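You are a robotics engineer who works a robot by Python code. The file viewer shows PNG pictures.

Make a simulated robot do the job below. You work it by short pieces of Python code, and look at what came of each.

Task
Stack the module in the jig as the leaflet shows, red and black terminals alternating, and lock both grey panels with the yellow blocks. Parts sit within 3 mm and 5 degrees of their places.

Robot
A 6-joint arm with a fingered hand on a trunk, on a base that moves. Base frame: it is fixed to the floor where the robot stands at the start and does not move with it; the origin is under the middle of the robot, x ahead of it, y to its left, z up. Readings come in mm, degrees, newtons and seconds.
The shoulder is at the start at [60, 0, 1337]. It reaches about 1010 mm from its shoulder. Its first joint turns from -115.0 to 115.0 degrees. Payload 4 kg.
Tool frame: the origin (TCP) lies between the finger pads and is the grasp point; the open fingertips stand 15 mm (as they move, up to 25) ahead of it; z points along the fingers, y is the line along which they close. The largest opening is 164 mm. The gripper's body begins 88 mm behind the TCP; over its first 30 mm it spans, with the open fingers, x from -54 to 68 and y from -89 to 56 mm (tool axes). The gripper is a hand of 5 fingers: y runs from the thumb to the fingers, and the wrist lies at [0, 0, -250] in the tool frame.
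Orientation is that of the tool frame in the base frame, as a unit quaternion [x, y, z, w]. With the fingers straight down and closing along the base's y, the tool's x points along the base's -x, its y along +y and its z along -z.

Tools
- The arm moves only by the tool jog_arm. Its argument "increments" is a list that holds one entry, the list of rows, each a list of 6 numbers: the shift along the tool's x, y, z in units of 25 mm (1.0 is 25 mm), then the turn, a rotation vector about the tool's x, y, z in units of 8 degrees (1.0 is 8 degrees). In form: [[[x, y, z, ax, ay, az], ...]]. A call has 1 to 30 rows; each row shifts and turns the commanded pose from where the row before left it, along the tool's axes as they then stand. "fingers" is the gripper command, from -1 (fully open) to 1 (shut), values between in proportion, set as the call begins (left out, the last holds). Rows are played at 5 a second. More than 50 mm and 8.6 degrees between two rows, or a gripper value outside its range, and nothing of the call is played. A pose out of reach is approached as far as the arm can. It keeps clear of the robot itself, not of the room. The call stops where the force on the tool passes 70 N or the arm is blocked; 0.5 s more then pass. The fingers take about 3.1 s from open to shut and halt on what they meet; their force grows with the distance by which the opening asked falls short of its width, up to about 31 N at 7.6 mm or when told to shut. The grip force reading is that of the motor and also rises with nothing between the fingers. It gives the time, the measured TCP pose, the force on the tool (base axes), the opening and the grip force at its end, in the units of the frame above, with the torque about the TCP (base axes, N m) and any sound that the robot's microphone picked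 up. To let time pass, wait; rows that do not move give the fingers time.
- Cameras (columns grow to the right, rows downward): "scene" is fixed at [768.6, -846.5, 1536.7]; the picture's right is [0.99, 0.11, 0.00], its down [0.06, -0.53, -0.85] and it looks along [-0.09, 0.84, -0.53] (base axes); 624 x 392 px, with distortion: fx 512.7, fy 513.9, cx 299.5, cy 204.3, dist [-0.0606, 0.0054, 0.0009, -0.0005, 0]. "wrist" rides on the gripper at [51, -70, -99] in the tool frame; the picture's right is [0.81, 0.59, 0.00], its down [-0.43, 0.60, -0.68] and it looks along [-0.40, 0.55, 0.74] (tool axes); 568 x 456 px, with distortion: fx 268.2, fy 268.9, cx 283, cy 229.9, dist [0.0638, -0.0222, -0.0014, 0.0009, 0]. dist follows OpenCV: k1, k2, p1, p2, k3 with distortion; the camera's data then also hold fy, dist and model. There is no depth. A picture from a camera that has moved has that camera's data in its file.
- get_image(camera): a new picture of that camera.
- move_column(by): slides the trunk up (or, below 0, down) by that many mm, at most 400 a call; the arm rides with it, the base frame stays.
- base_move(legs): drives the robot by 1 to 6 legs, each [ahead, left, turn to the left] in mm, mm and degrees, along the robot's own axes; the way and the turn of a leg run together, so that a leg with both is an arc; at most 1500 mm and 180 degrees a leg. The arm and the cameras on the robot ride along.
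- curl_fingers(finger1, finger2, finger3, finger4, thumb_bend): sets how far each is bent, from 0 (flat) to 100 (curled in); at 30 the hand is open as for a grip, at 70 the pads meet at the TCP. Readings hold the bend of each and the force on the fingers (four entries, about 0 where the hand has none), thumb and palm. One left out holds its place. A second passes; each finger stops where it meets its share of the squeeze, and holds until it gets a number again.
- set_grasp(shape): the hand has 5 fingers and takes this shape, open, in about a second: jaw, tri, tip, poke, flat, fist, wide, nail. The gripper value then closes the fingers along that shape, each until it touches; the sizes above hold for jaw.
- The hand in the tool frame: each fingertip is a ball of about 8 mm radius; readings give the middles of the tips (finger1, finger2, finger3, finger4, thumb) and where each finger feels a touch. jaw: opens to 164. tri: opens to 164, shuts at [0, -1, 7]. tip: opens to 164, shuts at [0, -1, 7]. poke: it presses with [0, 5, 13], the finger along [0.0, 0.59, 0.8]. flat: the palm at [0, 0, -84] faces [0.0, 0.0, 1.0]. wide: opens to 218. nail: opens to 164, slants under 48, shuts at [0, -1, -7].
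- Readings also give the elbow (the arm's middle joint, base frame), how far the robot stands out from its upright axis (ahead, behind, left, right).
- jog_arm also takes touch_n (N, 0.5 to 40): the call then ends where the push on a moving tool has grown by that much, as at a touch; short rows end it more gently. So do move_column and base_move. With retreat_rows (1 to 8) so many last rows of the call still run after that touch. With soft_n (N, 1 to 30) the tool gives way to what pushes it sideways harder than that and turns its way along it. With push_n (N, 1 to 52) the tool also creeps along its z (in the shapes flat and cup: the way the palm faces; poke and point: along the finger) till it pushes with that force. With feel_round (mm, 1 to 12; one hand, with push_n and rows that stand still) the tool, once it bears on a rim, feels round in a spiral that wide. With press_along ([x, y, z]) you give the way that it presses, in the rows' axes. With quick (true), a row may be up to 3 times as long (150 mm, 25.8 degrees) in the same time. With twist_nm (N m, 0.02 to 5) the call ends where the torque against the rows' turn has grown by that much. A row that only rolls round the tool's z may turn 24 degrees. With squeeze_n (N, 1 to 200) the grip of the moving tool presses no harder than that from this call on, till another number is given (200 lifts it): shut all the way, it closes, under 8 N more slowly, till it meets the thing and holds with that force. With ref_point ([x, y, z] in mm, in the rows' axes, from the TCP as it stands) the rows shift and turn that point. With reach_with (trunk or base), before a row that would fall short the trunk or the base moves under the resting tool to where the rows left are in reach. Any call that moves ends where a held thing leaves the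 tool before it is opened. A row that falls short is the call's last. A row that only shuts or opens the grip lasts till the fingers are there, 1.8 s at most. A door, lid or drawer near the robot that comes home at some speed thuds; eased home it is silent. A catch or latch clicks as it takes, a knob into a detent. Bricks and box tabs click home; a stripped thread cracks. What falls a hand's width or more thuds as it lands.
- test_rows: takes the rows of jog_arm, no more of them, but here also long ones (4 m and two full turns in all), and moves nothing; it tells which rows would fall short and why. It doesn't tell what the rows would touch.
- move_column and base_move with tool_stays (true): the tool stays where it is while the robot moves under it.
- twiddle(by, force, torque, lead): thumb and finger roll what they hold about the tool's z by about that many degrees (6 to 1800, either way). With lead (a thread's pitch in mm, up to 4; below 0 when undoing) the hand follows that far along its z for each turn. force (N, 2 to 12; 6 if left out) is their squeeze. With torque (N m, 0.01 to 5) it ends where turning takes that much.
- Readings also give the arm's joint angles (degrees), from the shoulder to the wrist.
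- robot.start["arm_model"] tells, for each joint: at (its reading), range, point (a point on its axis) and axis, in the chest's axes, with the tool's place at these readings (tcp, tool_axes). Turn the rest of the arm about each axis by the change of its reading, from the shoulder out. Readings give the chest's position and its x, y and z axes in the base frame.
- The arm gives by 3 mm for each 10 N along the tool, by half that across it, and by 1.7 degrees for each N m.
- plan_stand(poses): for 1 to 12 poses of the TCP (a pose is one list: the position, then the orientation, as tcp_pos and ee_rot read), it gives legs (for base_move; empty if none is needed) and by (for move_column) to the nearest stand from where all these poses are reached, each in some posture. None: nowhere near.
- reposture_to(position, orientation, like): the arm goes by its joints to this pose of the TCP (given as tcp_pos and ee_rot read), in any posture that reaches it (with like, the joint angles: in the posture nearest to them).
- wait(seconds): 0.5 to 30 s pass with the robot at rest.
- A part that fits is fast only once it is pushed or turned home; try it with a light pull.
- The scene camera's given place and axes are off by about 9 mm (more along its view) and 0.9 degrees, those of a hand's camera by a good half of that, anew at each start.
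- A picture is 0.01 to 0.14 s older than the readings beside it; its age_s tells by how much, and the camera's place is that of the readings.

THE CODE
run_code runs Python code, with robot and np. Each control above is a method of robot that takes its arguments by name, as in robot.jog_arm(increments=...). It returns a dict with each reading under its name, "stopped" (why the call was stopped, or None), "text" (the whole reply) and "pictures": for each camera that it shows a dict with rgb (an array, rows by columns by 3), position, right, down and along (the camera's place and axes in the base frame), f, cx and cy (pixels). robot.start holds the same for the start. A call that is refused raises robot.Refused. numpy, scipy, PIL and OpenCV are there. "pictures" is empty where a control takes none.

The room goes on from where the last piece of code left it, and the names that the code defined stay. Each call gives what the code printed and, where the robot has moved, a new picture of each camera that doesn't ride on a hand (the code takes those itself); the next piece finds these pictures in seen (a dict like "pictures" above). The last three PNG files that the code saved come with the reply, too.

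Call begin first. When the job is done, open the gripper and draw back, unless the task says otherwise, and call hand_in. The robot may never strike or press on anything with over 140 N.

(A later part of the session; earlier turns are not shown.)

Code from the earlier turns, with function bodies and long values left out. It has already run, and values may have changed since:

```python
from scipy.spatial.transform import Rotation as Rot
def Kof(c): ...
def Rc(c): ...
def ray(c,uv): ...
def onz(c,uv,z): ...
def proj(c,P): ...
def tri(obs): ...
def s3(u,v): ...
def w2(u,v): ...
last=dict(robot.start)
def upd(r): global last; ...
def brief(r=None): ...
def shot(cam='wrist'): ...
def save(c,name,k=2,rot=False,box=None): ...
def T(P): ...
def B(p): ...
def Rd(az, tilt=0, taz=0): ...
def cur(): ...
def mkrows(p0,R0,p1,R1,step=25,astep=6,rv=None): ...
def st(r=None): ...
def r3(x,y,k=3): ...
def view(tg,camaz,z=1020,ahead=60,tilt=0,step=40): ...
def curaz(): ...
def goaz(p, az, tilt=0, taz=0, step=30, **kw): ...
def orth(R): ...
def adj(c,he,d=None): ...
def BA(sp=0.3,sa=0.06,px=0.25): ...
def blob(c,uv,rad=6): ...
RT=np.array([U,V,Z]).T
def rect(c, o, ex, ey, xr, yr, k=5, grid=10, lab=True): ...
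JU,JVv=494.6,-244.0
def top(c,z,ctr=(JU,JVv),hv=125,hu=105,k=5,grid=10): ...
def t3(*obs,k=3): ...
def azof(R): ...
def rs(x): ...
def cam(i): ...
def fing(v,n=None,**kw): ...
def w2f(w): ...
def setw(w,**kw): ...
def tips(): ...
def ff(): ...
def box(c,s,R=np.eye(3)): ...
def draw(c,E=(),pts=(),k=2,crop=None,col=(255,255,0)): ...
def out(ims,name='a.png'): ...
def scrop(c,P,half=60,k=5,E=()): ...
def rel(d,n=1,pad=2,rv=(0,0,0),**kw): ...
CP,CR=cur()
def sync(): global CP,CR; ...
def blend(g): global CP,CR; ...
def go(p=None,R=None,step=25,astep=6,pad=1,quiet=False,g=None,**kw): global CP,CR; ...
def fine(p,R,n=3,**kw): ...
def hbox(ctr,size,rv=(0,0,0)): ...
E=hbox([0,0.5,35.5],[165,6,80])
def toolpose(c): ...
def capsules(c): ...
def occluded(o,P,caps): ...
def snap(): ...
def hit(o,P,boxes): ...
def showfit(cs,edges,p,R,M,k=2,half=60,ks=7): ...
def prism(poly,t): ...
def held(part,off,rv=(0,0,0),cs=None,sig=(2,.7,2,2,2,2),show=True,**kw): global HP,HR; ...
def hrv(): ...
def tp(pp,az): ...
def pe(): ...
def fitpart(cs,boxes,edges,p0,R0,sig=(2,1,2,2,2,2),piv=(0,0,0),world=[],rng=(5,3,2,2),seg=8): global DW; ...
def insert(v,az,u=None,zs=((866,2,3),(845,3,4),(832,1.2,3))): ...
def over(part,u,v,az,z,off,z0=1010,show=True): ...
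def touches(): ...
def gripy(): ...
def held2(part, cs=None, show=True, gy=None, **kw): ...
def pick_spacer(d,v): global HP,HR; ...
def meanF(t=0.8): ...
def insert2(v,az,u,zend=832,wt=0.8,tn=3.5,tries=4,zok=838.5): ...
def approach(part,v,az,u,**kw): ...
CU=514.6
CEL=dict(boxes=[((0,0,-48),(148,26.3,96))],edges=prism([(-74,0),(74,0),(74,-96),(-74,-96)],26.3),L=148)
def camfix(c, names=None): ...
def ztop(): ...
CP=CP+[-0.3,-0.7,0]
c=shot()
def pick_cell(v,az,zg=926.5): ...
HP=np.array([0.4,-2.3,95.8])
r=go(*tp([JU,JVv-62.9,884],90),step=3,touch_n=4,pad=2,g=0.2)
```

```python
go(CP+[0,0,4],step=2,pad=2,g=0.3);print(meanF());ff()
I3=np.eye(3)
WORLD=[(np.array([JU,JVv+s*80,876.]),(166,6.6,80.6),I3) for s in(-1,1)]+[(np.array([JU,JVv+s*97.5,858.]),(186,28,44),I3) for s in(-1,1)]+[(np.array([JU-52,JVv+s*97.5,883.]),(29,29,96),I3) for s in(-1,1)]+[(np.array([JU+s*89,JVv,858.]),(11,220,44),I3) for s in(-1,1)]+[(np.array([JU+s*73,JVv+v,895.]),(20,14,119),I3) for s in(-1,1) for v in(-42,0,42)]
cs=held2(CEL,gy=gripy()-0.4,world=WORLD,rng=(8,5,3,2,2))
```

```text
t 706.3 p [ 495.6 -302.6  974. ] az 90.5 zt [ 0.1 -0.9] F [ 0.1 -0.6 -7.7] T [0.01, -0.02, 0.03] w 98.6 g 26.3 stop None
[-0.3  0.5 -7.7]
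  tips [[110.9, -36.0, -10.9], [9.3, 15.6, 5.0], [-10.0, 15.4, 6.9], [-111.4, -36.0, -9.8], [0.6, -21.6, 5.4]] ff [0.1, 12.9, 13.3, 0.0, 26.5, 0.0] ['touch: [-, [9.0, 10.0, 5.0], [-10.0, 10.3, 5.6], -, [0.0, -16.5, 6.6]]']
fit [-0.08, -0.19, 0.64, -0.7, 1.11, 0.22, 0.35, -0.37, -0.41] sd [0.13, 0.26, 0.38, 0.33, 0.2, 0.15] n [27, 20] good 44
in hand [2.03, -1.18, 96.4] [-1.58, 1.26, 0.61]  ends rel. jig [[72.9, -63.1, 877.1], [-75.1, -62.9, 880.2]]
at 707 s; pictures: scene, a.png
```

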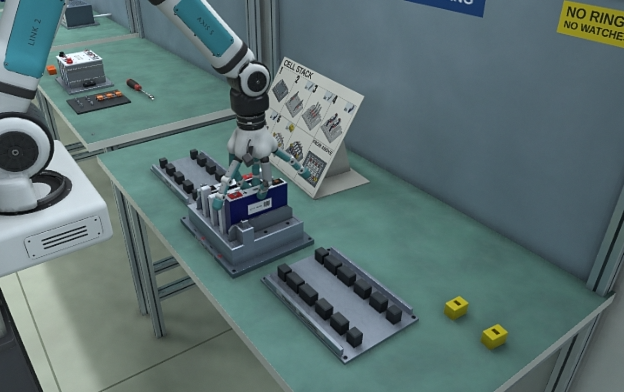

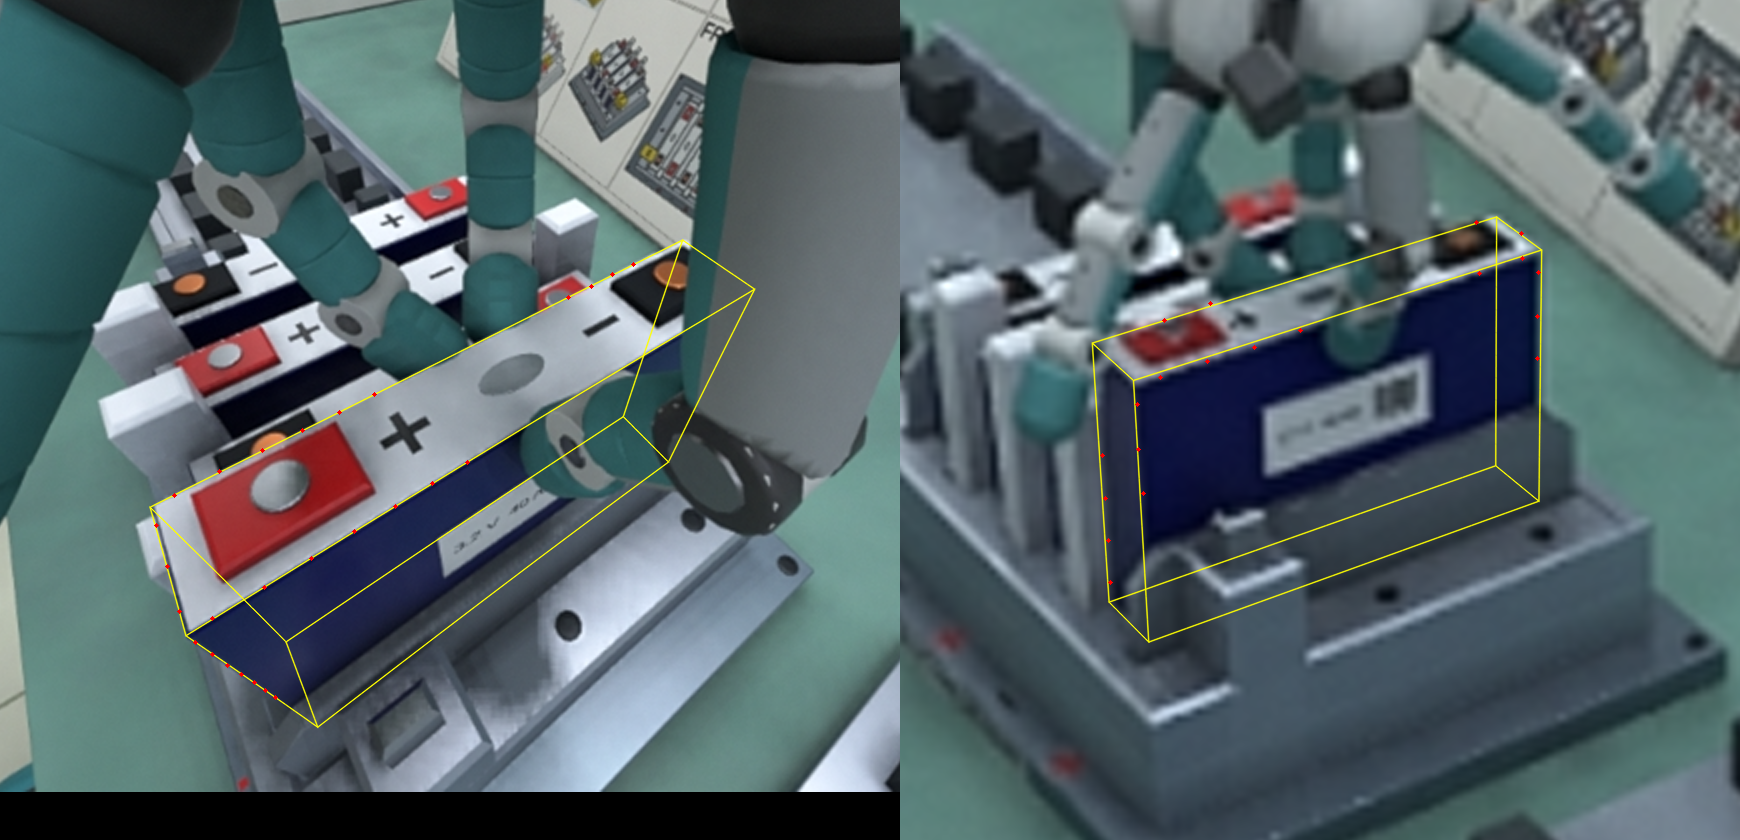

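```python
blend(0.8)
HP=np.array([2.0,-2.1,96.1]);HR=Rot.from_rotvec(np.radians([-0.95,1.26,0.5])).as_matrix()
go(*tp([JU+0.4,JVv-63,880],90),step=1.5,astep=0.5,pad=2,g=0.2);print(meanF())
z=insert2(-63,90,JU+0.4,tn=7,tries=1,zend=852,zok=854)
```

```text
t 708.2 p [ 494.5 -303.5  977.5] az 90.6 zt [ 1.1 -1. ] F [-0.2  0.3 -7.7] T [0.03, 0.01, 0.0] w 98.6 g 26.1 stop None
[-0.   0.3 -8.7]
  try 0 z 852.1 F [ 0.   0.8 -7.9] T [0.07, 0.02, 0.03] off [0. 0.]
  tips [[110.9, -36.0, -10.9], [9.3, 15.6, 5.0], [-10.0, 15.4, 6.9], [-111.4, -36.0, -9.8], [0.6, -21.6, 5.4]] ff [0.1, 12.8, 13.7, 0.1, 26.2, 0.0] ['touch: [-, [8.6, 10.2, 4.4], [-9.6, 9.9, 6.2], -, [0.3, -17.1, 5.7]]']
at 715 s; pictures: scene
```

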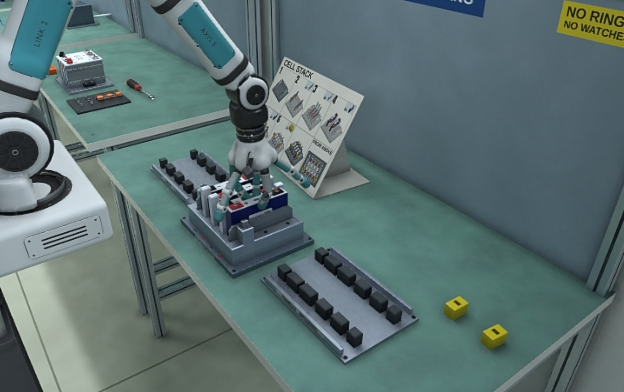

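```python
for i in range(11):
    r=go(CP+[0,0,-1.5],step=0.8,touch_n=3,g=0.15,quiet=True);F=meanF(0.6)
    print('z %.1f'%(CP+CR@HP)[2],F,last['finger forces'],touches()[1:3],touches()[4])
    if r['stopped'] or F[2]>-6.2 or abs(F[1])>2.2: break
```

```text
z 850.9 [-0.6  1.6 -7. ] [0.0, 13.5, 14.0, 0.1, 25.5, 0.1] [[8.8, 9.9, 5.1], [-9.7, 9.4, 5.6]] [0.6, -17.6, 6.0]
z 849.4 [-0.8  0.7 -7.7] [0.0, 12.9, 13.5, 0.0, 26.2, 0.1] [[9.0, 10.2, 4.7], [-9.3, 10.1, 6.4]] [-0.1, -16.2, 5.5]
z 847.8 [-0.2  1.4 -7.8] [0.1, 13.0, 13.6, 0.0, 26.1, 0.0] [[8.7, 9.6, 4.4], [-9.2, 10.8, 6.3]] [0.2, -17.2, 6.5]
z 846.3 [ 0.1 -0.1 -6.8] [0.1, 12.9, 13.3, 0.1, 26.3, 0.1] [[8.0, 10.1, 4.8], [-9.5, 10.5, 6.0]] [0.1, -17.6, 5.9]
z 845.1 [ 0.9 -0.4 -7.7] [0.1, 12.8, 13.5, 0.1, 26.3, 0.0] [[9.1, 9.5, 5.0], [-10.1, 10.6, 6.4]] [0.7, -16.5, 6.3]
z 843.6 [ 0.3 -0.6 -7.7] [0.1, 13.0, 13.4, 0.0, 26.4, 0.1] [[9.1, 10.4, 5.3], [-9.6, 9.7, 6.1]] [0.0, -16.7, 6.0]
z 842.3 [-0.2  0.3 -8.1] [0.0, 12.8, 13.5, 0.1, 26.4, 0.0] [[8.9, 9.6, 4.4], [-10.0, 9.8, 5.1]] [0.1, -17.3, 6.1]
z 840.8 [-0.5  0.5 -7.7] [0.0, 12.9, 13.4, 0.1, 26.4, 0.1] [[9.1, 10.3, 5.0], [-10.1, 10.3, 5.9]] [-0.1, -16.4, 6.3]
z 839.7 [ 1.1 -0.9 -6. ] [0.1, 14.7, 14.1, 0.1, 27.0, 0.0] [[8.5, 11.4, 5.6], [-9.9, 10.1, 6.4]] [0.2, -16.5, 6.1]
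at 728 s; pictures: scene
```

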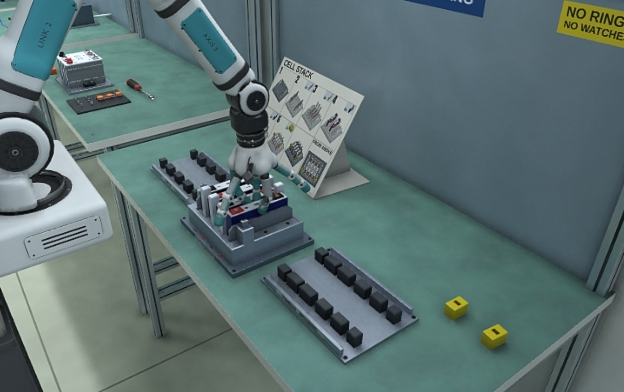

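```python
for sq in [16,11,8,7,6,5,4,2.5]:
    r=upd(robot.jog_arm(increments=[[[0]*6]*5],squeeze_n=sq));F=T(r['force']);print(sq,r['gripper_force'],r['finger forces'],F,r['stopped']);ff()
r=upd(robot.curl_fingers(finger2=65,finger3=65,thumb_bend=59));st();ff()
sync()
for i in range(3):
    r=go(CP+[0,0,3],step=1,touch_n=4);ff()
```

```text
16 17.2 [0.1, 9.3, 8.7, 0.1, 16.0, 0.0] [ 0.9 -0.8 -5.5] None
  tips [[110.9, -36.0, -10.9], [9.3, 15.6, 5.0], [-10.3, 13.8, 5.4], [-111.4, -36.0, -9.8], [0.1, -22.6, 6.7]] ff [0.1, 9.3, 8.7, 0.1, 16.0, 0.0] ['touch: [-, [8.3, 10.7, 5.1], [-9.8, 10.4, 6.4], -, [0.1, -16.9, 5.8]]']
11 12.0 [0.0, 8.0, 5.8, 0.0, 10.4, 0.0] [ 0.4  0.5 -4.8] None
  tips [[110.9, -36.0, -10.9], [9.0, 15.1, 6.1], [-10.0, 14.8, 6.4], [-111.4, -36.0, -9.8], [0.1, -22.6, 6.7]] ff [0.0, 8.0, 5.8, 0.0, 10.4, 0.0] ['touch: [-, [9.7, 14.3, 5.5], [-9.7, 10.5, 6.4], -, [0.3, -17.6, 7.3]]']
8 9.4 [0.0, 6.6, 4.1, 0.1, 7.4, 0.0] [-0.1 -0.7 -4.8] None
  tips [[110.9, -36.0, -10.9], [9.0, 15.1, 6.1], [-10.0, 14.8, 6.4], [-111.4, -36.0, -9.8], [0.1, -22.6, 6.7]] ff [0.0, 6.6, 4.1, 0.1, 7.4, 0.0] ['touch: [-, [10.1, 15.1, 6.0], [-10.1, 11.3, 5.1], -, [0.1, -17.8, 7.1]]']
7 6.1 [0.1, 1.9, 2.2, 0.0, 8.7, 0.0] [-0.1  1.   4.3] None
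  tips [[110.9, -36.0, -10.9], [8.2, 14.2, 6.3], [-8.9, 14.0, 4.8], [-111.4, -36.0, -9.8], [0.5, -16.8, 3.7]] ff [0.1, 1.9, 2.2, 0.0, 8.7, 0.0] ['touch: [-, [8.8, 8.4, 10.0], [-10.1, 8.6, 12.4], -, [-2.0, -17.0, 11.4]]']
6 5.9 [0.1, 1.7, 2.0, 0.0, 8.3, 0.1] [0.1 0.2 6.6] None
  tips [[110.9, -36.0, -10.9], [9.1, 13.4, 6.1], [-8.9, 14.0, 4.8], [-111.4, -36.0, -9.8], [0.5, -16.8, 3.7]] ff [0.1, 1.7, 2.0, 0.0, 8.3, 0.1] ['touch: [-, [9.6, 8.3, 8.4], [-8.8, 9.5, 12.1], -, [-2.1, -16.6, 10.8]]']
5 6.8 [0.1, 1.7, 2.4, 0.0, 8.6, 0.1] [-1.4  1.8  6.3] None
  tips [[110.9, -36.0, -10.9], [9.1, 13.4, 6.1], [-8.9, 14.0, 4.8], [-111.4, -36.0, -9.8], [0.0, -18.3, 3.6]] ff [0.1, 1.7, 2.4, 0.0, 8.6, 0.1] ['touch: [-, [8.9, 8.5, 9.8], [-11.5, 9.1, 13.5], -, [-2.5, -17.3, 10.4]]']
4 6.5 [0.1, 1.8, 2.0, 0.0, 8.2, 0.1] [-1.3  1.4  5.7] None
  tips [[110.9, -36.0, -10.9], [9.1, 13.4, 6.1], [-8.9, 14.0, 4.8], [-111.4, -36.0, -9.8], [0.4, -16.7, 4.5]] ff [0.1, 1.8, 2.0, 0.0, 8.2, 0.1] ['touch: [-, [9.3, 9.3, 10.2], [-10.0, 9.4, 12.3], -, [-2.1, -16.4, 10.2]]']
2.5 5.2 [0.0, 1.9, 1.8, 0.0, 7.7, 0.0] [-1.7  1.5  5.5] None
  tips [[110.9, -36.0, -10.9], [9.5, 14.9, 6.4], [-8.9, 14.0, 4.8], [-111.4, -36.0, -9.8], [0.4, -16.7, 4.5]] ff [0.0, 1.9, 1.8, 0.0, 7.7, 0.0] ['touch: [-, [9.0, 8.7, 9.5], [-9.6, 8.7, 11.8], -, [-2.1, -16.8, 10.9]]']
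t 737.7 p [ 496.1 -303.4  940.5] az 90.4 zt [ 1.2 -1.1] F [-0.9  1.2  3. ] T [-0.01, 0.02, -0.02] w 98.4 g 2.1 stop None
  tips [[110.9, -36.0, -10.9], [7.8, 14.8, 7.3], [-9.6, 15.9, 5.4], [-111.4, -36.0, -9.8], [0.2, -18.2, 3.1]] ff [0.0, 1.9, 0.1, 0.1, 1.7, 0.0] ['touch: [-, [9.5, 9.0, 9.9], -, -, [0.4, -17.5, 9.9]]']
t 739.0 p [ 495.4 -302.9  941.2] az 90.4 zt [ 1.  -1.1] F [0.  0.5 0.4] T [0.03, -0.01, -0.01] w 98.0 g 0.4 stop stopped in row 4: the held thing left the tool; the commanded pose is now the measured one
  tips [[110.9, -36.0, -10.9], [9.5, 16.1, 6.6], [-9.6, 15.9, 5.4], [-112.7, -35.8, -11.1], [0.0, -23.5, 3.8]] ff [0.0, 1.1, 0.0, 0.0, 0.0, 0.0] ['touch: [-, [9.0, 11.1, 11.2], -, -, -]', 'stopped in row 4: the held thing left the tool; the commanded pose is now the measured one']
t 740.3 p [ 495.9 -302.9  944.6] az 90.4 zt [ 1.  -1.1] F [-0.1 -0.3 -0.2] T [0.03, 0.01, 0.0] w 97.6 g 0.1 stop None
  tips [[110.9, -36.0, -10.9], [9.2, 15.4, 6.0], [-9.9, 14.9, 4.5], [-109.8, -35.7, -9.9], [0.0, -28.8, 5.9]] ff [0.0, 0.0, 0.1, 0.0, 0.1, 0.0] []
t 741.3 p [ 495.6 -302.6  947. ] az 90.4 zt [ 1.  -1.1] F [ 0.5 -0.5  0.9] T [-0.04, 0.0, 0.03] w 97.8 g 0.0 stop None
  tips [[110.9, -36.0, -10.9], [9.2, 15.4, 6.0], [-9.8, 14.2, 5.0], [-109.8, -35.7, -9.9], [-0.4, -29.2, 6.1]] ff [0.0, 0.1, 0.1, 0.0, 0.0, 0.0] []
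at 741 s; pictures: scene
```

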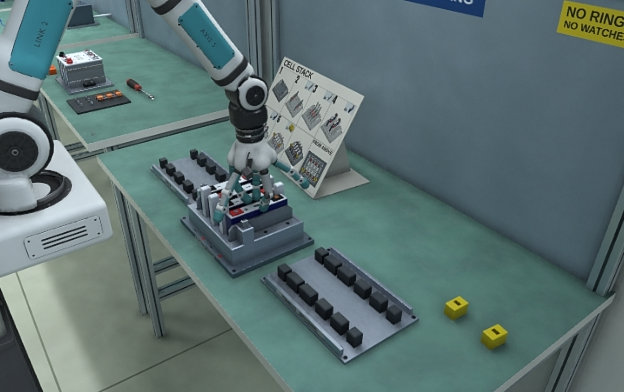

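```python
go(CP*[1,1,0]+[0,0,1020],Rd(90),step=10,touch_n=4,pad=1,squeeze_n=20)
upd(robot.curl_fingers(finger1=0,finger2=0,finger3=0,finger4=0,thumb_bend=0))
go([480,-300,1030],Rd(126),step=30,astep=8,pad=3);upd(robot.wait(seconds=1.5))
k1=shot();camfix(k1)
go([420,-244,1030],Rd(36),step=30,astep=8,pad=3)
k2=shot();camfix(k2)
go([522,-244,1030],Rd(36,30,180),pad=3)
k3=shot();camfix(k3)
out([top(k3,932.5,hv=115,hu=95,k=4),draw(k2,k=2,crop=(100,130,480,456))])
go([500,-244,1040],Rd(36))
E=sum([box([JU,JVv+v,836+48.2],[148,26.3,96.4]) for v in(-63,-21,21,63)],[])
out(draw(k1,E,k=3,crop=(100,130,480,456)),'b.png')
```

```text
t 744.7 p [ 494.2 -302.5 1020. ] az 90.0 zt [0.  0.1] F [0.  0.5 0.4] T [-0.01, 0.01, 0.02] w 97.8 g 0.0 stop None
t 747.7 p [ 480.6 -301.  1029.6] az 125.8 zt [-0.1  0.2] F [ 0.  -0.4  0.1] T [0.0, -0.01, -0.01] w 124.2 g 0.0 stop None
camfix ['JRb', 'JRm'] [-0.28, -0.04, 0.22, -0.01, 0.02, -0.05]
t 752.3 p [ 419.3 -243.5 1030.1] az 35.9 zt [-0.  -0.5] F [ 0.6 -0.1  0.4] T [-0.04, -0.02, -0.03] w 124.2 g 0.0 stop None
camfix ['CRB', 'CRF', 'JFL', 'JFR', 'JLb', 'JLm', 'JRb', 'JRm', 'RLB', 'RLF'] [-0.02, -0.3, 0.04, -0.05, 0.07, -0.06]
t 753.8 p [ 516.4 -244.  1030.3] az 39.6 zt [-27.5  -0.1] F [-0.5  0.5 -0.7] T [0.0, -0.01, 0.04] w 124.2 g 0.1 stop None
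clock: 753.8
tcp_pos: [548.8, 158.3, 1030.3]
ee_rot: [0.107, 0.963, -0.184, -0.166]
force: [-0.7, 0.1, -0.7]
torque: [0.01, -0.01, 0.04]
width: 124.2
gripper_force: 0.1
shape: fingers
bend: [4.0, 0.0, 0.0, 6.0, 0.0]
finger forces: [0.0, 0.0, 0.0, 0.0, 0.0, 0.0]
fingertips: [[111.1, -36.3, -10.8], [69.2, 94.7, -10.9], [-68.5, 95.0, -10.9], [-111.1, -35.3, -9.7], [0.2, -119.3, -12.8]]
joint angles: [-1.6, 34.2, 0.0, 93.5, 0.9, 80.9, -34.5]
elbow: [390.8, -0.3, 1468.0]
out of reach, approached as far as the arm can: row 5 (row 5: joint 5 at its end (1 is at the shoulder); short by 4.0 mm and 1.0 degrees)
joints allow a turn about the tool's z of: [200.0, -130.0]
trunk travel left (down, up): [-725.0, 265.0]
robot x, y, heading: [175.3, -197.2, 41.6]
stands out: [690.0, 336.0, 308.0, 318.0]
chest position: [176.0, -194.9, 1197.2]
chest axes: [[0.7473, 0.6645, -0.0018], [-0.6645, 0.7473, -0.0009], [0.0007, 0.0019, 1.0]]
Traceback (most recent call last):
  File "code74", line 8, in <module>
    go([522,-244,1030],Rd(36,30,180),pad=3)
    ~~^^^^^^^^^^^^^^^^^^^^^^^^^^^^^^^^^^^^^
  File "code23", line 20, in go
    if 'out of reach' in r['text']: sync();st(); print(r['text']); raise RuntimeError('fell short')
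                                                                   ^^^^^^^^^^^^^^^^^^^^^^^^^^^^^^^^
RuntimeError: fell short
at 754 s; pictures: scene
```

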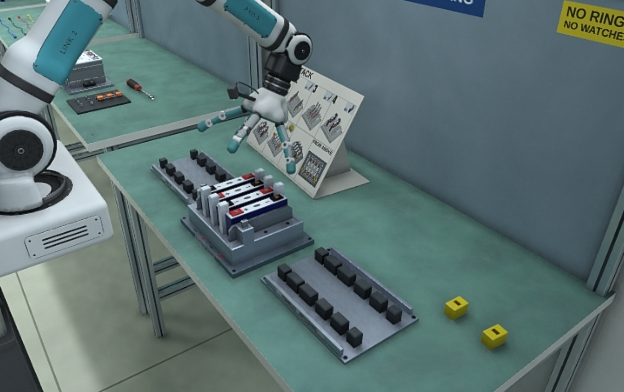

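```python
k3=shot();camfix(k3)
out([top(k3,932.5,hv=115,hu=95,k=4),draw(k2,k=2,crop=(100,130,480,456))])
go([500,-244,1040],Rd(36))
E=sum([box([JU,JVv+v,836+48.2],[148,26.3,96.4]) for v in(-63,-21,21,63)],[])
out(draw(k1,E,k=3,crop=(100,130,480,456)),'b.png')
```

```text
camfix ['CRB', 'CRF', 'JFL', 'JLb', 'JLm', 'JRb', 'JRm', 'RLB', 'RLF'] [-0.68, 0.45, -0.78, 0.01, 0.11, 0.05]
t 755.3 p [ 501.8 -242.9 1039.1] az 36.2 zt [0.4 0.4] F [1.  0.1 0.6] T [-0.01, -0.01, 0.0] w 124.2 g 0.0 stop None
at 755 s; pictures: scene, a.png, b.png
```

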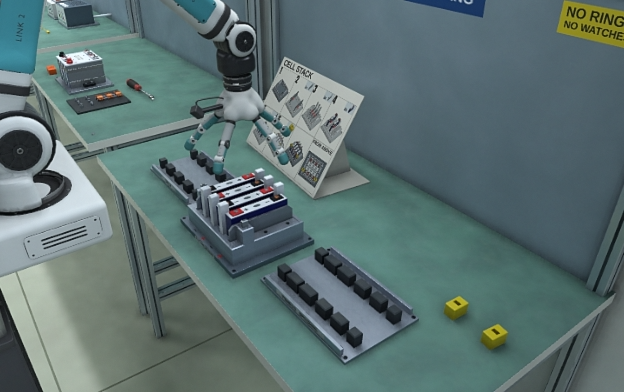

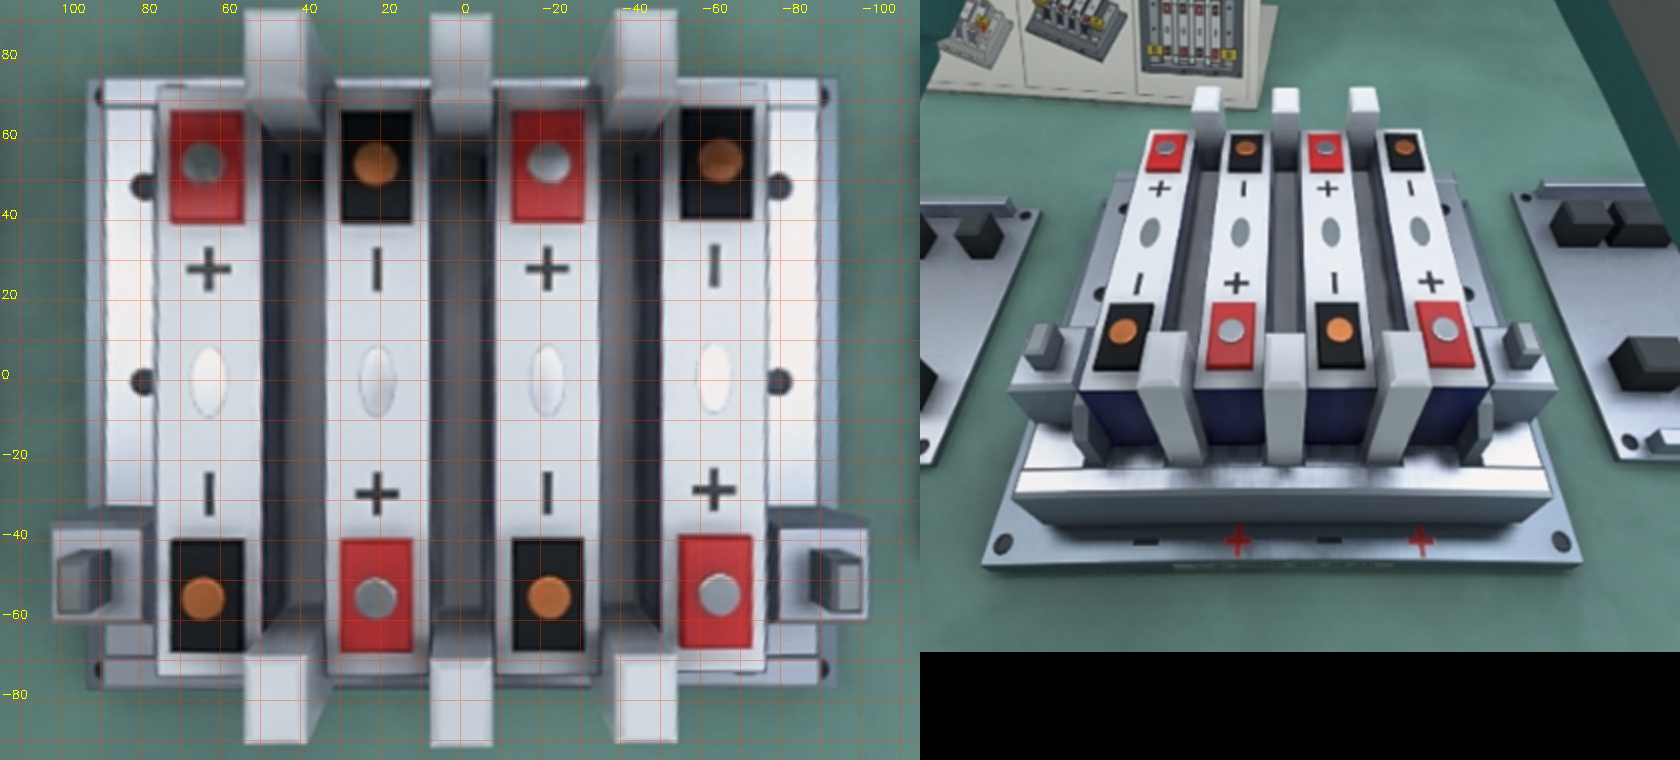

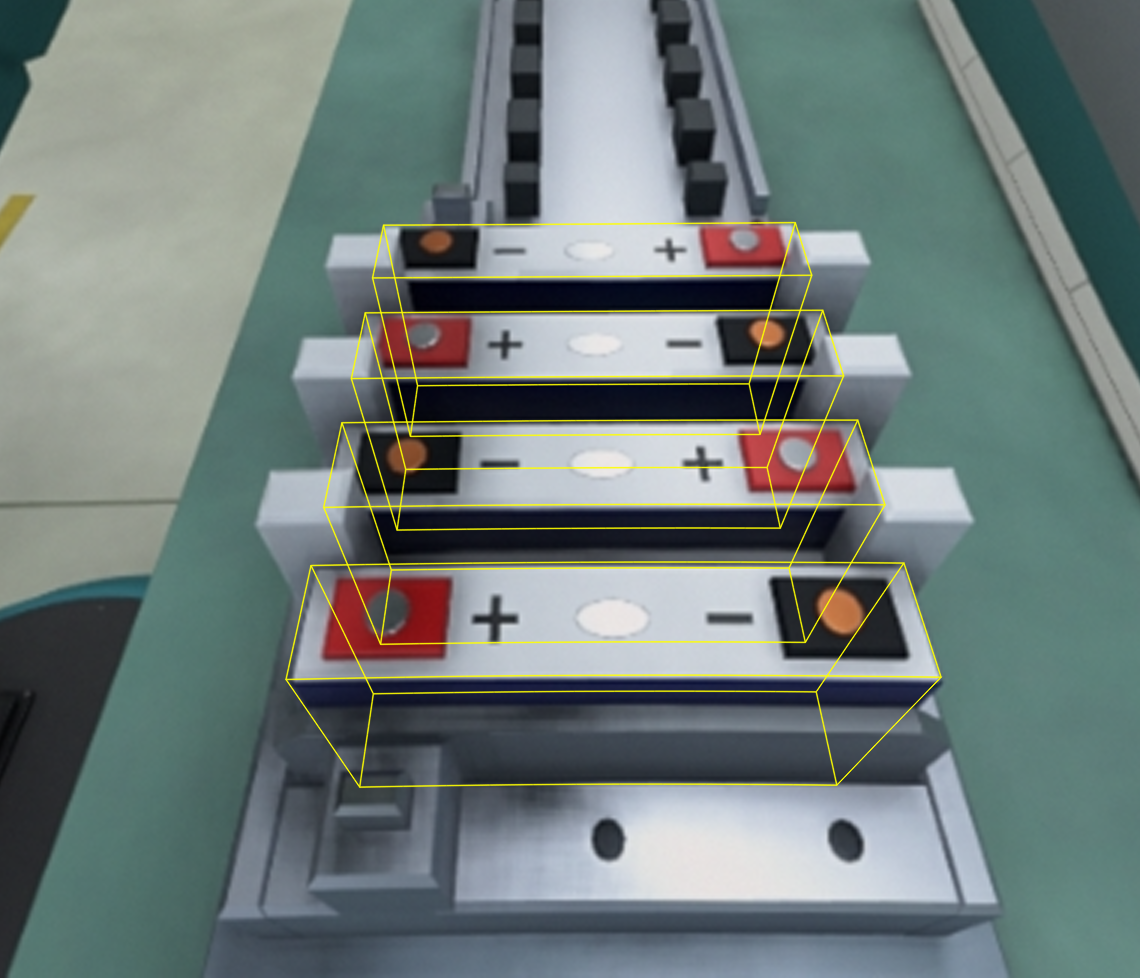

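```python
def azof(R): return (np.degrees(np.arctan2(R[1,1],R[0,1]))+120)%360-120
go([480,-244,1100],Rd(36))
r=upd(robot.base_move(legs=[[15,-300,0]]));sync();st();print(r['robot x, y, heading'],T(np.r_[r['robot x, y, heading'][:2],0]),r['stopped'])
YV=[]
go([640,-775,1010],Rd(36),step=30)
go([650,-775,950],Rd(36),step=20,pad=3);YV.append(shot())
go([690,-800,950],Rd(126),step=20,astep=8,pad=3);YV.append(shot());print(last['joint angles'])
out([draw(c,k=3,crop=(130,150,450,456)) for c in YV]);print([c['id'] for c in YV])
```

```text
t 756.5 p [ 481.5 -246.8 1098.7] az 36.1 zt [-0.2  0.2] F [ 0.5 -0.2 -0.3] T [0.0, -0.01, 0.0] w 124.2 g 0.0 stop None
t 758.9 p [ 498.5 -548.  1099.1] az 36.1 zt [-0.2  0.2] F [-0.2 -0.4  0.5] T [0.01, -0.05, 0.01] w 124.2 g 0.1 stop None
[388.2, -414.5, 41.7] [  17.3 -567.6    0. ] None
t 762.3 p [ 641.8 -774.3 1009. ] az 36.1 zt [-0.2  0.2] F [-0.6 -0.1  0.6] T [-0.0, -0.04, -0.02] w 124.2 g 0.0 stop None
t 763.5 p [ 649.9 -775.2  951.3] az 36.2 zt [ 0.2 -0. ] F [0.5 0.9 0.9] T [-0.01, -0.0, -0.04] w 124.2 g 0.0 stop None
t 766.6 p [ 687.8 -801.   950.4] az 125.9 zt [-0.1  0.1] F [ 0.5  0.4 -0.1] T [-0.02, 0.01, -0.02] w 124.2 g 0.1 stop None
[21.4, 50.0, 0.0, 73.8, 0.0, 56.1, -147.0]
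[148, 149]
at 767 s; pictures: scene, a.png
```

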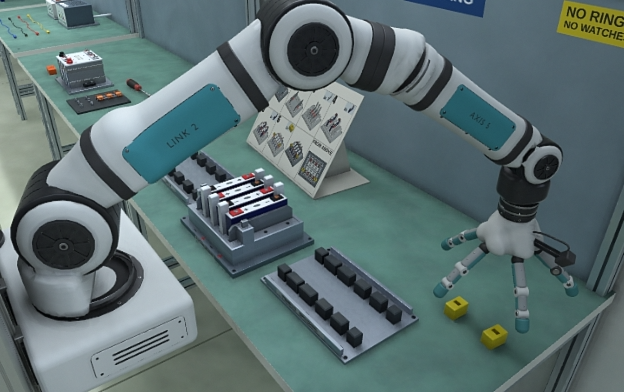

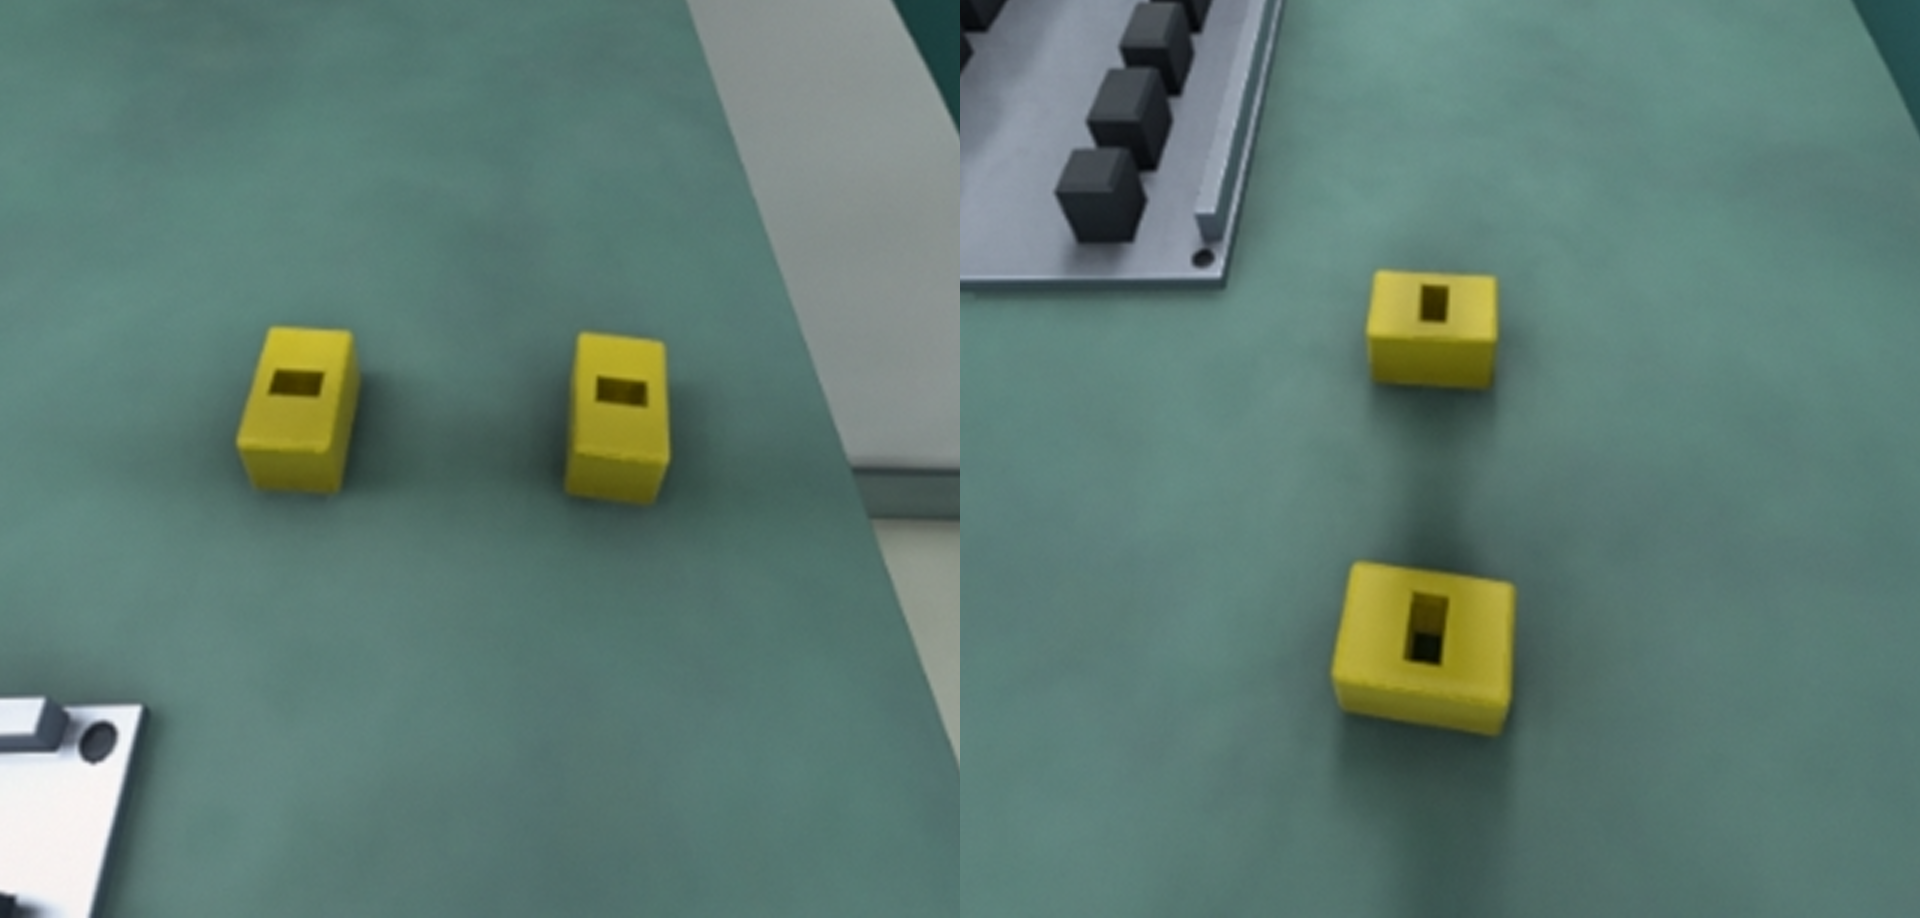

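```python
def A_(x,y): return (148,x+390,y+450)
def B_(x,y): return (149,x-960+390,y+450)
for n,o in dict(
 y1_slot_nl=[A_(269,396),B_(1421,285)],y1_slot_nr=[A_(320,397),B_(1419,321)],y1_slot_fl=[A_(275,370),B_(1448,286)],y1_slot_fr=[A_(324,371),B_(1447,322)],
 y2_slot_nl=[A_(596,403),B_(1412,592)],y2_slot_nr=[A_(647,407),B_(1404,661)],y2_slot_fl=[A_(597,377),B_(1448,595)],y2_slot_fr=[A_(647,380),B_(1441,665)],
 y1_bot_nr=[A_(339,493),B_(1373,382)],y2_bot_nr=[A_(654,504),B_(1341,711)]).items(): print(n,*t3(*o))
a=np.hstack([top(i,851,ctr=ct,hv=30,hu=30,k=7,grid=5) for ct in[(692.9,-728.6),(689.4,-820.1)] for i in (148,149)])
b=np.hstack([top(i,931,ctr=(JU-52,JVv+s*97.5),hv=20,hu=20,k=10.5,grid=5) for s,i in[(1,21),(1,k3['id']),(-1,20),(-1,k3['id'])]])
c_=np.hstack([rect(8,[JU-52-7.5,JVv+97.5,0],[0,1,0],[0,0,1],(20,-20),(945,905),k=10.5,grid=5),rect(k2['id'],[JU-52-7.5,JVv-97.5,0],[0,1,0],[0,0,1],(20,-20),(945,905),k=10.5,grid=5),rect(11,[JU-52,JVv+97.5-4,0],[1,0,0],[0,0,1],(-20,20),(945,905),k=10.5,grid=5),rect(9,[JU-52,JVv-97.5+4,0],[1,0,0],[0,0,1],(20,-20),(945,905),k=10.5,grid=5)])
out(np.vstack([a,b,c_]))
```

```text
y1_slot_nl [ 690.8 -721.7  849.5] [0.1, 0.1]
y1_slot_nr [ 690.1 -736.3  850. ] [0.1, 0.1]
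y1_slot_fl [ 699.4 -722.   849.4] [0.0, 0.0]
y1_slot_fr [ 698.8 -736.4  849.8] [0.0, 0.0]
y2_slot_nl [ 688.6 -814.7  849.1] [0.0, 0.0]
y2_slot_nr [ 687.2 -829.1  849.2] [0.4, 0.5]
y2_slot_fl [ 697.  -815.7  849.6] [0.2, 0.3]
y2_slot_fr [ 695.4 -830.2  850.2] [0.3, 0.4]
y1_bot_nr [ 674.9 -740.3  822.3] [0.1, 0.1]
y2_bot_nr [ 671.3 -832.7  822.9] [0.2, 0.3]
at 767 s; pictures: a.png
```

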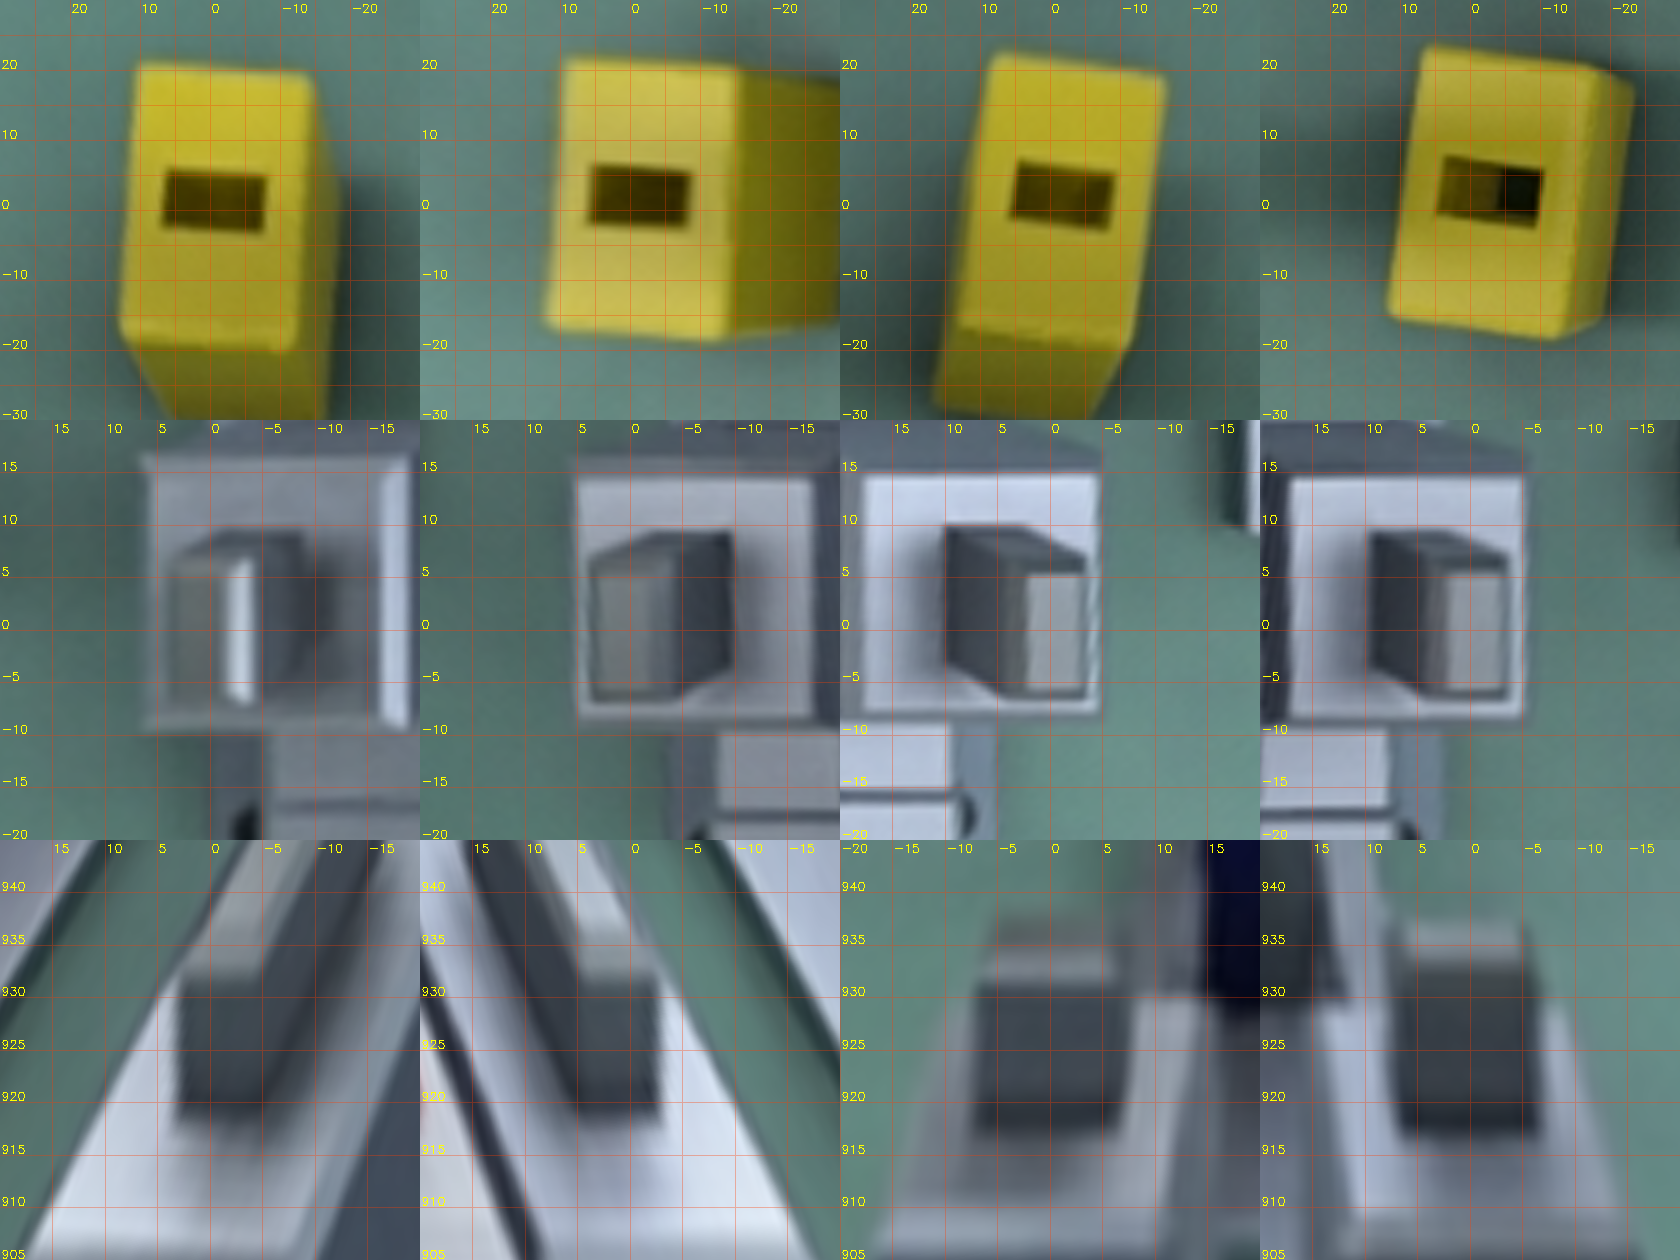

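```python
def rectE(hx,hy,z):
    P=[np.array(p,float) for p in[(-hx,-hy,z),(hx,-hy,z),(hx,hy,z),(-hx,hy,z)]];return [(P[i],P[(i+1)%4]) for i in range(4)]
BLK=dict(boxes=[((0,0,-13),(39.4,24.8,25.9))],edges=prism([(-19.7,0),(19.7,0),(19.7,-25.7),(-19.7,-25.7)],24.8)+rectE(4.35,7.35,-26),L=40)
poses=[[float(x) for x in np.r_[B(p),Rot.from_matrix(RT@Rd(a)).as_quat()]] for p,a in [([694.8,-729,849],87),([692,-822,849],83.5),([JU-52,JVv+97.5,942],180),([JU-52,JVv-97.5,942],180),([JU-52,JVv-97.5,1020],180)]]
print(robot.plan_stand(poses=poses)['text'])
fing(w2f(44),2,squeeze_n=16);setw(44);assert last['shape']=='tri'
def over_blk(u,v,az):
    e=Rd(az)[:,1]*2.6
    go([u+e[0],v+e[1],930],Rd(az),step=25,astep=8)
    go([u+e[0],v+e[1],876],Rd(az),step=8,touch_n=4)
    fine([u+e[0],v+e[1],872],Rd(az),n=2)
    cs=snap()
    pp,RR,M=fitpart(cs,BLK['boxes'],BLK['edges'],np.array([u,v,823.7]),Rd(az),sig=(2,2,.8,.2,.2,2),seg=5,rng=(6,4,2,2));p,R=cs[0]['tool']
    d=R.T@(pp-p);dz=np.degrees(Rot.from_matrix(R.T@RR).as_rotvec())[2];print(pp,'in tool',d,'yaw in tool %.1f'%dz)
    showfit(cs,BLK['edges'],pp,RR,M,half=50,ks=8)
    return d,dz
d,dz=over_blk(694.8,-729.1,87.2)
```

```text
legs: [[75.0, 0.0, 0.0]]
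by: 0.0
t 772.5 p [ 695.9 -725.4  927.5] az 87.2 zt [ 0.2 -0.2] F [-0.2  0.1  0.6] T [-0.01, 0.05, -0.02] w 43.5 g 0.0 stop None
t 775.0 p [ 695.4 -725.9  876.6] az 87.3 zt [ 0.2 -0.1] F [-0.4  0.3  0.3] T [0.04, -0.01, 0.03] w 43.5 g 0.0 stop None
t 776.0 p [ 694.1 -727.   872.6] az 87.2 zt [-0.4  0. ] F [ 0.5 -0.5  0.1] T [-0.0, 0.03, 0.02] w 43.5 g 0.0 stop None
  est [ 694.7 -726.6  872.2] az 87.19 [-0.11, 0.01]
fit [1.97, -1.68, -0.3, 0.06, -0.1, 0.75, -0.25, 1.67, 0.78] sd [0.14, 0.26, 0.42, 0.19, 0.18, 0.37] n [38, 16] good 42
[ 692.7 -730.7  824. ] in tool [ 0.7 -2.6 48.2] yaw in tool 0.9
at 776 s; pictures: scene, a.png
```

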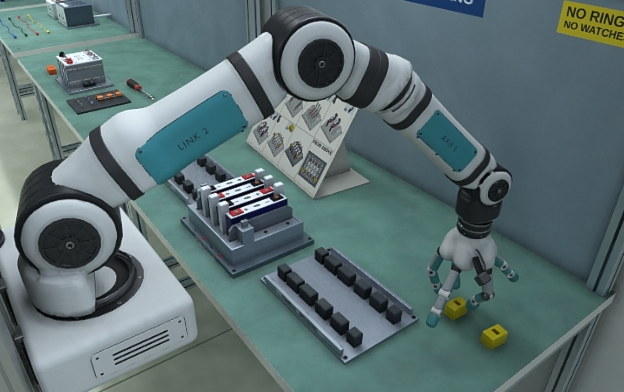

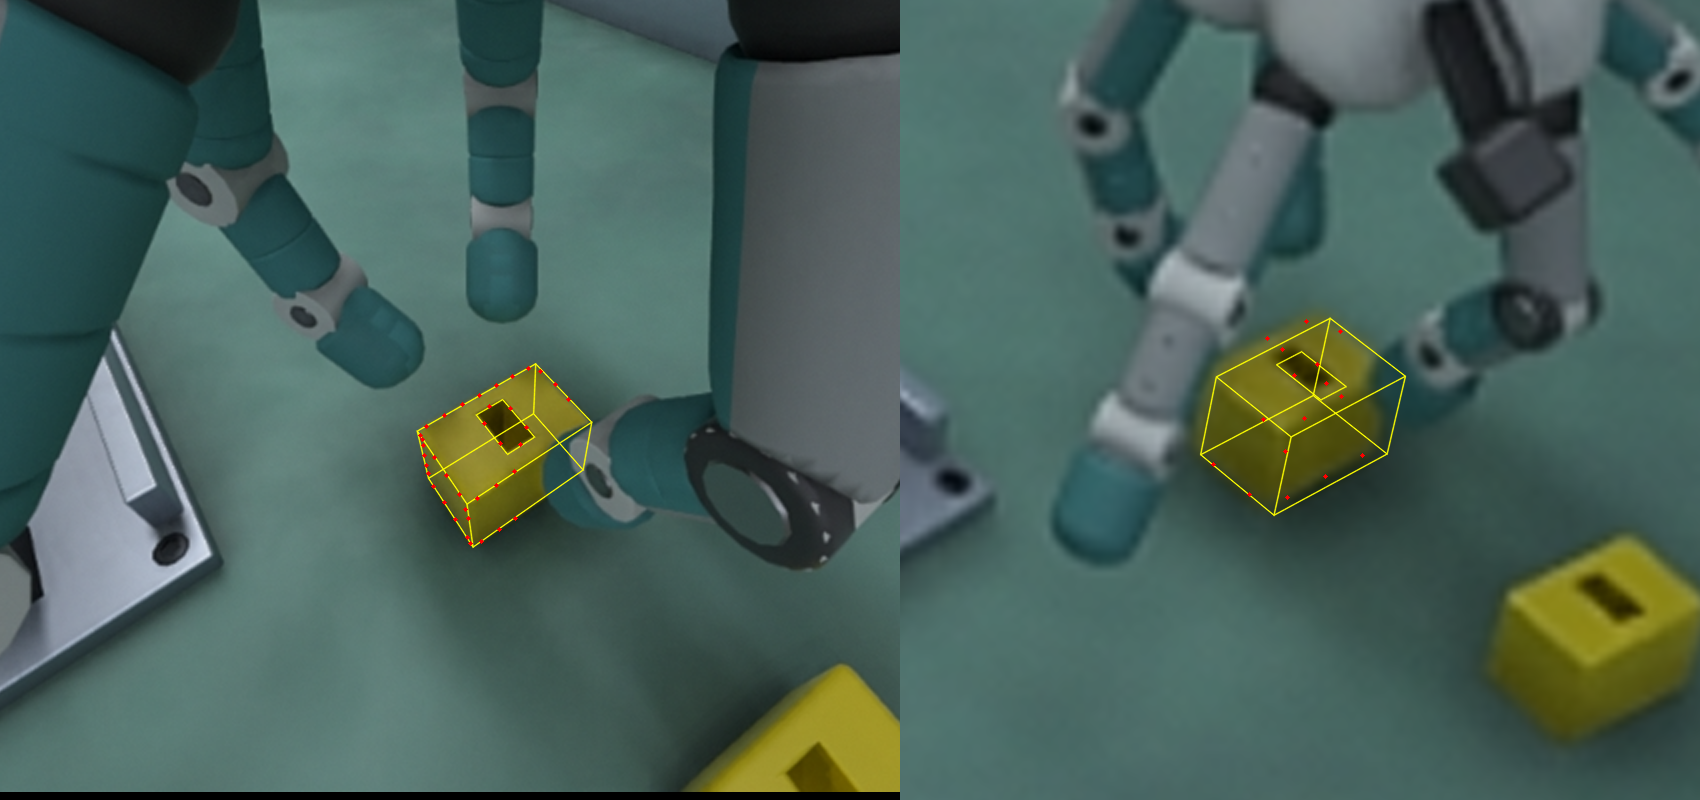

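```python
def test_path(poses):
    p0,R0=CP,CR;rows=[]
    for p,R in poses:
        rows+=mkrows(p0,R0,p,R,150,25);p0,R0=np.array(p,float),R
    print(robot.test_rows(increments=[rows])['text'].split('\n')[0:3])
test_path([([694,-727,849],Rd(86)),([650,-700,1020],Rd(86)),([JU-52,JVv-97.5,1020],Rd(135)),([JU-52,JVv+97.5,1020],Rd(180)),([JU-52,JVv+97.5,941],Rd(180)),([JU-52,JVv+97.5,1020],Rd(180)),([JU-52,JVv-97.5,1020],Rd(180)),([JU-52,JVv-97.5,941],Rd(180)),([600,-700,1000],Rd(90)),([692,-820,849],Rd(83))])
def pick_blk(d,dz,xoff=0):
    global HP,HR
    R=Rd(azof(CR)-0.8*dz);p=CP+R@np.array([d[0]-xoff,d[1]+2.4,0])*0.9;p[2]=CP[2]+(48.2-d[2])*0.7-23.3
    r=go(p,R,step=4,touch_n=4,g=0.2);assert not r['stopped']
    r=fing(1,3,squeeze_n=16);r=fing(1,3);st();ff();assert 20<r['width']<31
    upd(robot.curl_fingers(finger1=0,finger4=0))
    go(CP+[0,0,30],step=4,pad=2);ff()
    cs=held(BLK,[xoff,gripy()-.2,25.3],(0,0,0),rng=(8,5,3,2,2),sig=(2,.5,2,3,3,3),seg=5)
pick_blk(d,dz)
```

```text
['every row is in reach', 'fingertips at the last pose, as now bent (base frame): [[989.0, -252.0, 861.0], [1034.0, -147.0, 843.0], [1062.0, -128.0, 843.0], [1175.0, -124.0, 862.0], [1079.0, -182.0, 843.0]]']
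t 777.6 p [ 694.1 -725.8  849.2] az 86.8 zt [-0.1 -0.2] F [-0.5  0.   0.6] T [-0.01, -0.02, -0.01] w 43.5 g 0.0 stop None
t 780.3 p [ 694.2 -725.7  849.4] az 86.8 zt [-0.1 -0.2] F [ 0.2  0.6 -0.7] T [0.02, -0.03, -0.02] w 25.6 g 16.0 stop None
  tips [[89.7, -28.9, 4.9], [11.5, 15.1, 5.9], [-11.4, 15.9, 5.9], [-91.7, -30.9, 4.3], [0.5, -19.5, 6.1]] ff [0.0, 8.5, 7.8, 0.0, 16.0, 0.1] ['touch: [-, [10.6, 11.0, 5.6], [-10.7, 11.0, 5.4], -, [-0.1, -15.0, 7.0]]']
t 783.7 p [ 693.9 -727.   879.8] az 86.8 zt [-0.1 -0.2] F [ 1.  -0.8  0. ] T [0.0, -0.03, 0.0] w 97.4 g 16.2 stop None
  tips [[110.6, -34.6, -9.7], [11.5, 15.1, 5.9], [-11.4, 15.9, 5.9], [-108.1, -35.3, -7.5], [0.5, -19.5, 6.1]] ff [0.0, 8.5, 7.8, 0.0, 16.2, 0.0] ['touch: [-, [11.1, 11.2, 5.1], [-11.6, 11.8, 5.1], -, [0.1, -15.2, 5.9]]']
fit [0.15, -0.18, 0.01, 0.36, -0.3, 1.33, -0.21, 0.51, 0.11] sd [0.15, 0.27, 0.34, 0.96, 0.39, 0.44] n [27, 10] good 27
in hand [0.06, -2.5, 25.31] [0.36, -0.3, 1.33]  ends rel. jig [[218.6, -487.2, 854.9], [178.8, -484.0, 854.7]]
at 784 s; pictures: scene, a.png
```

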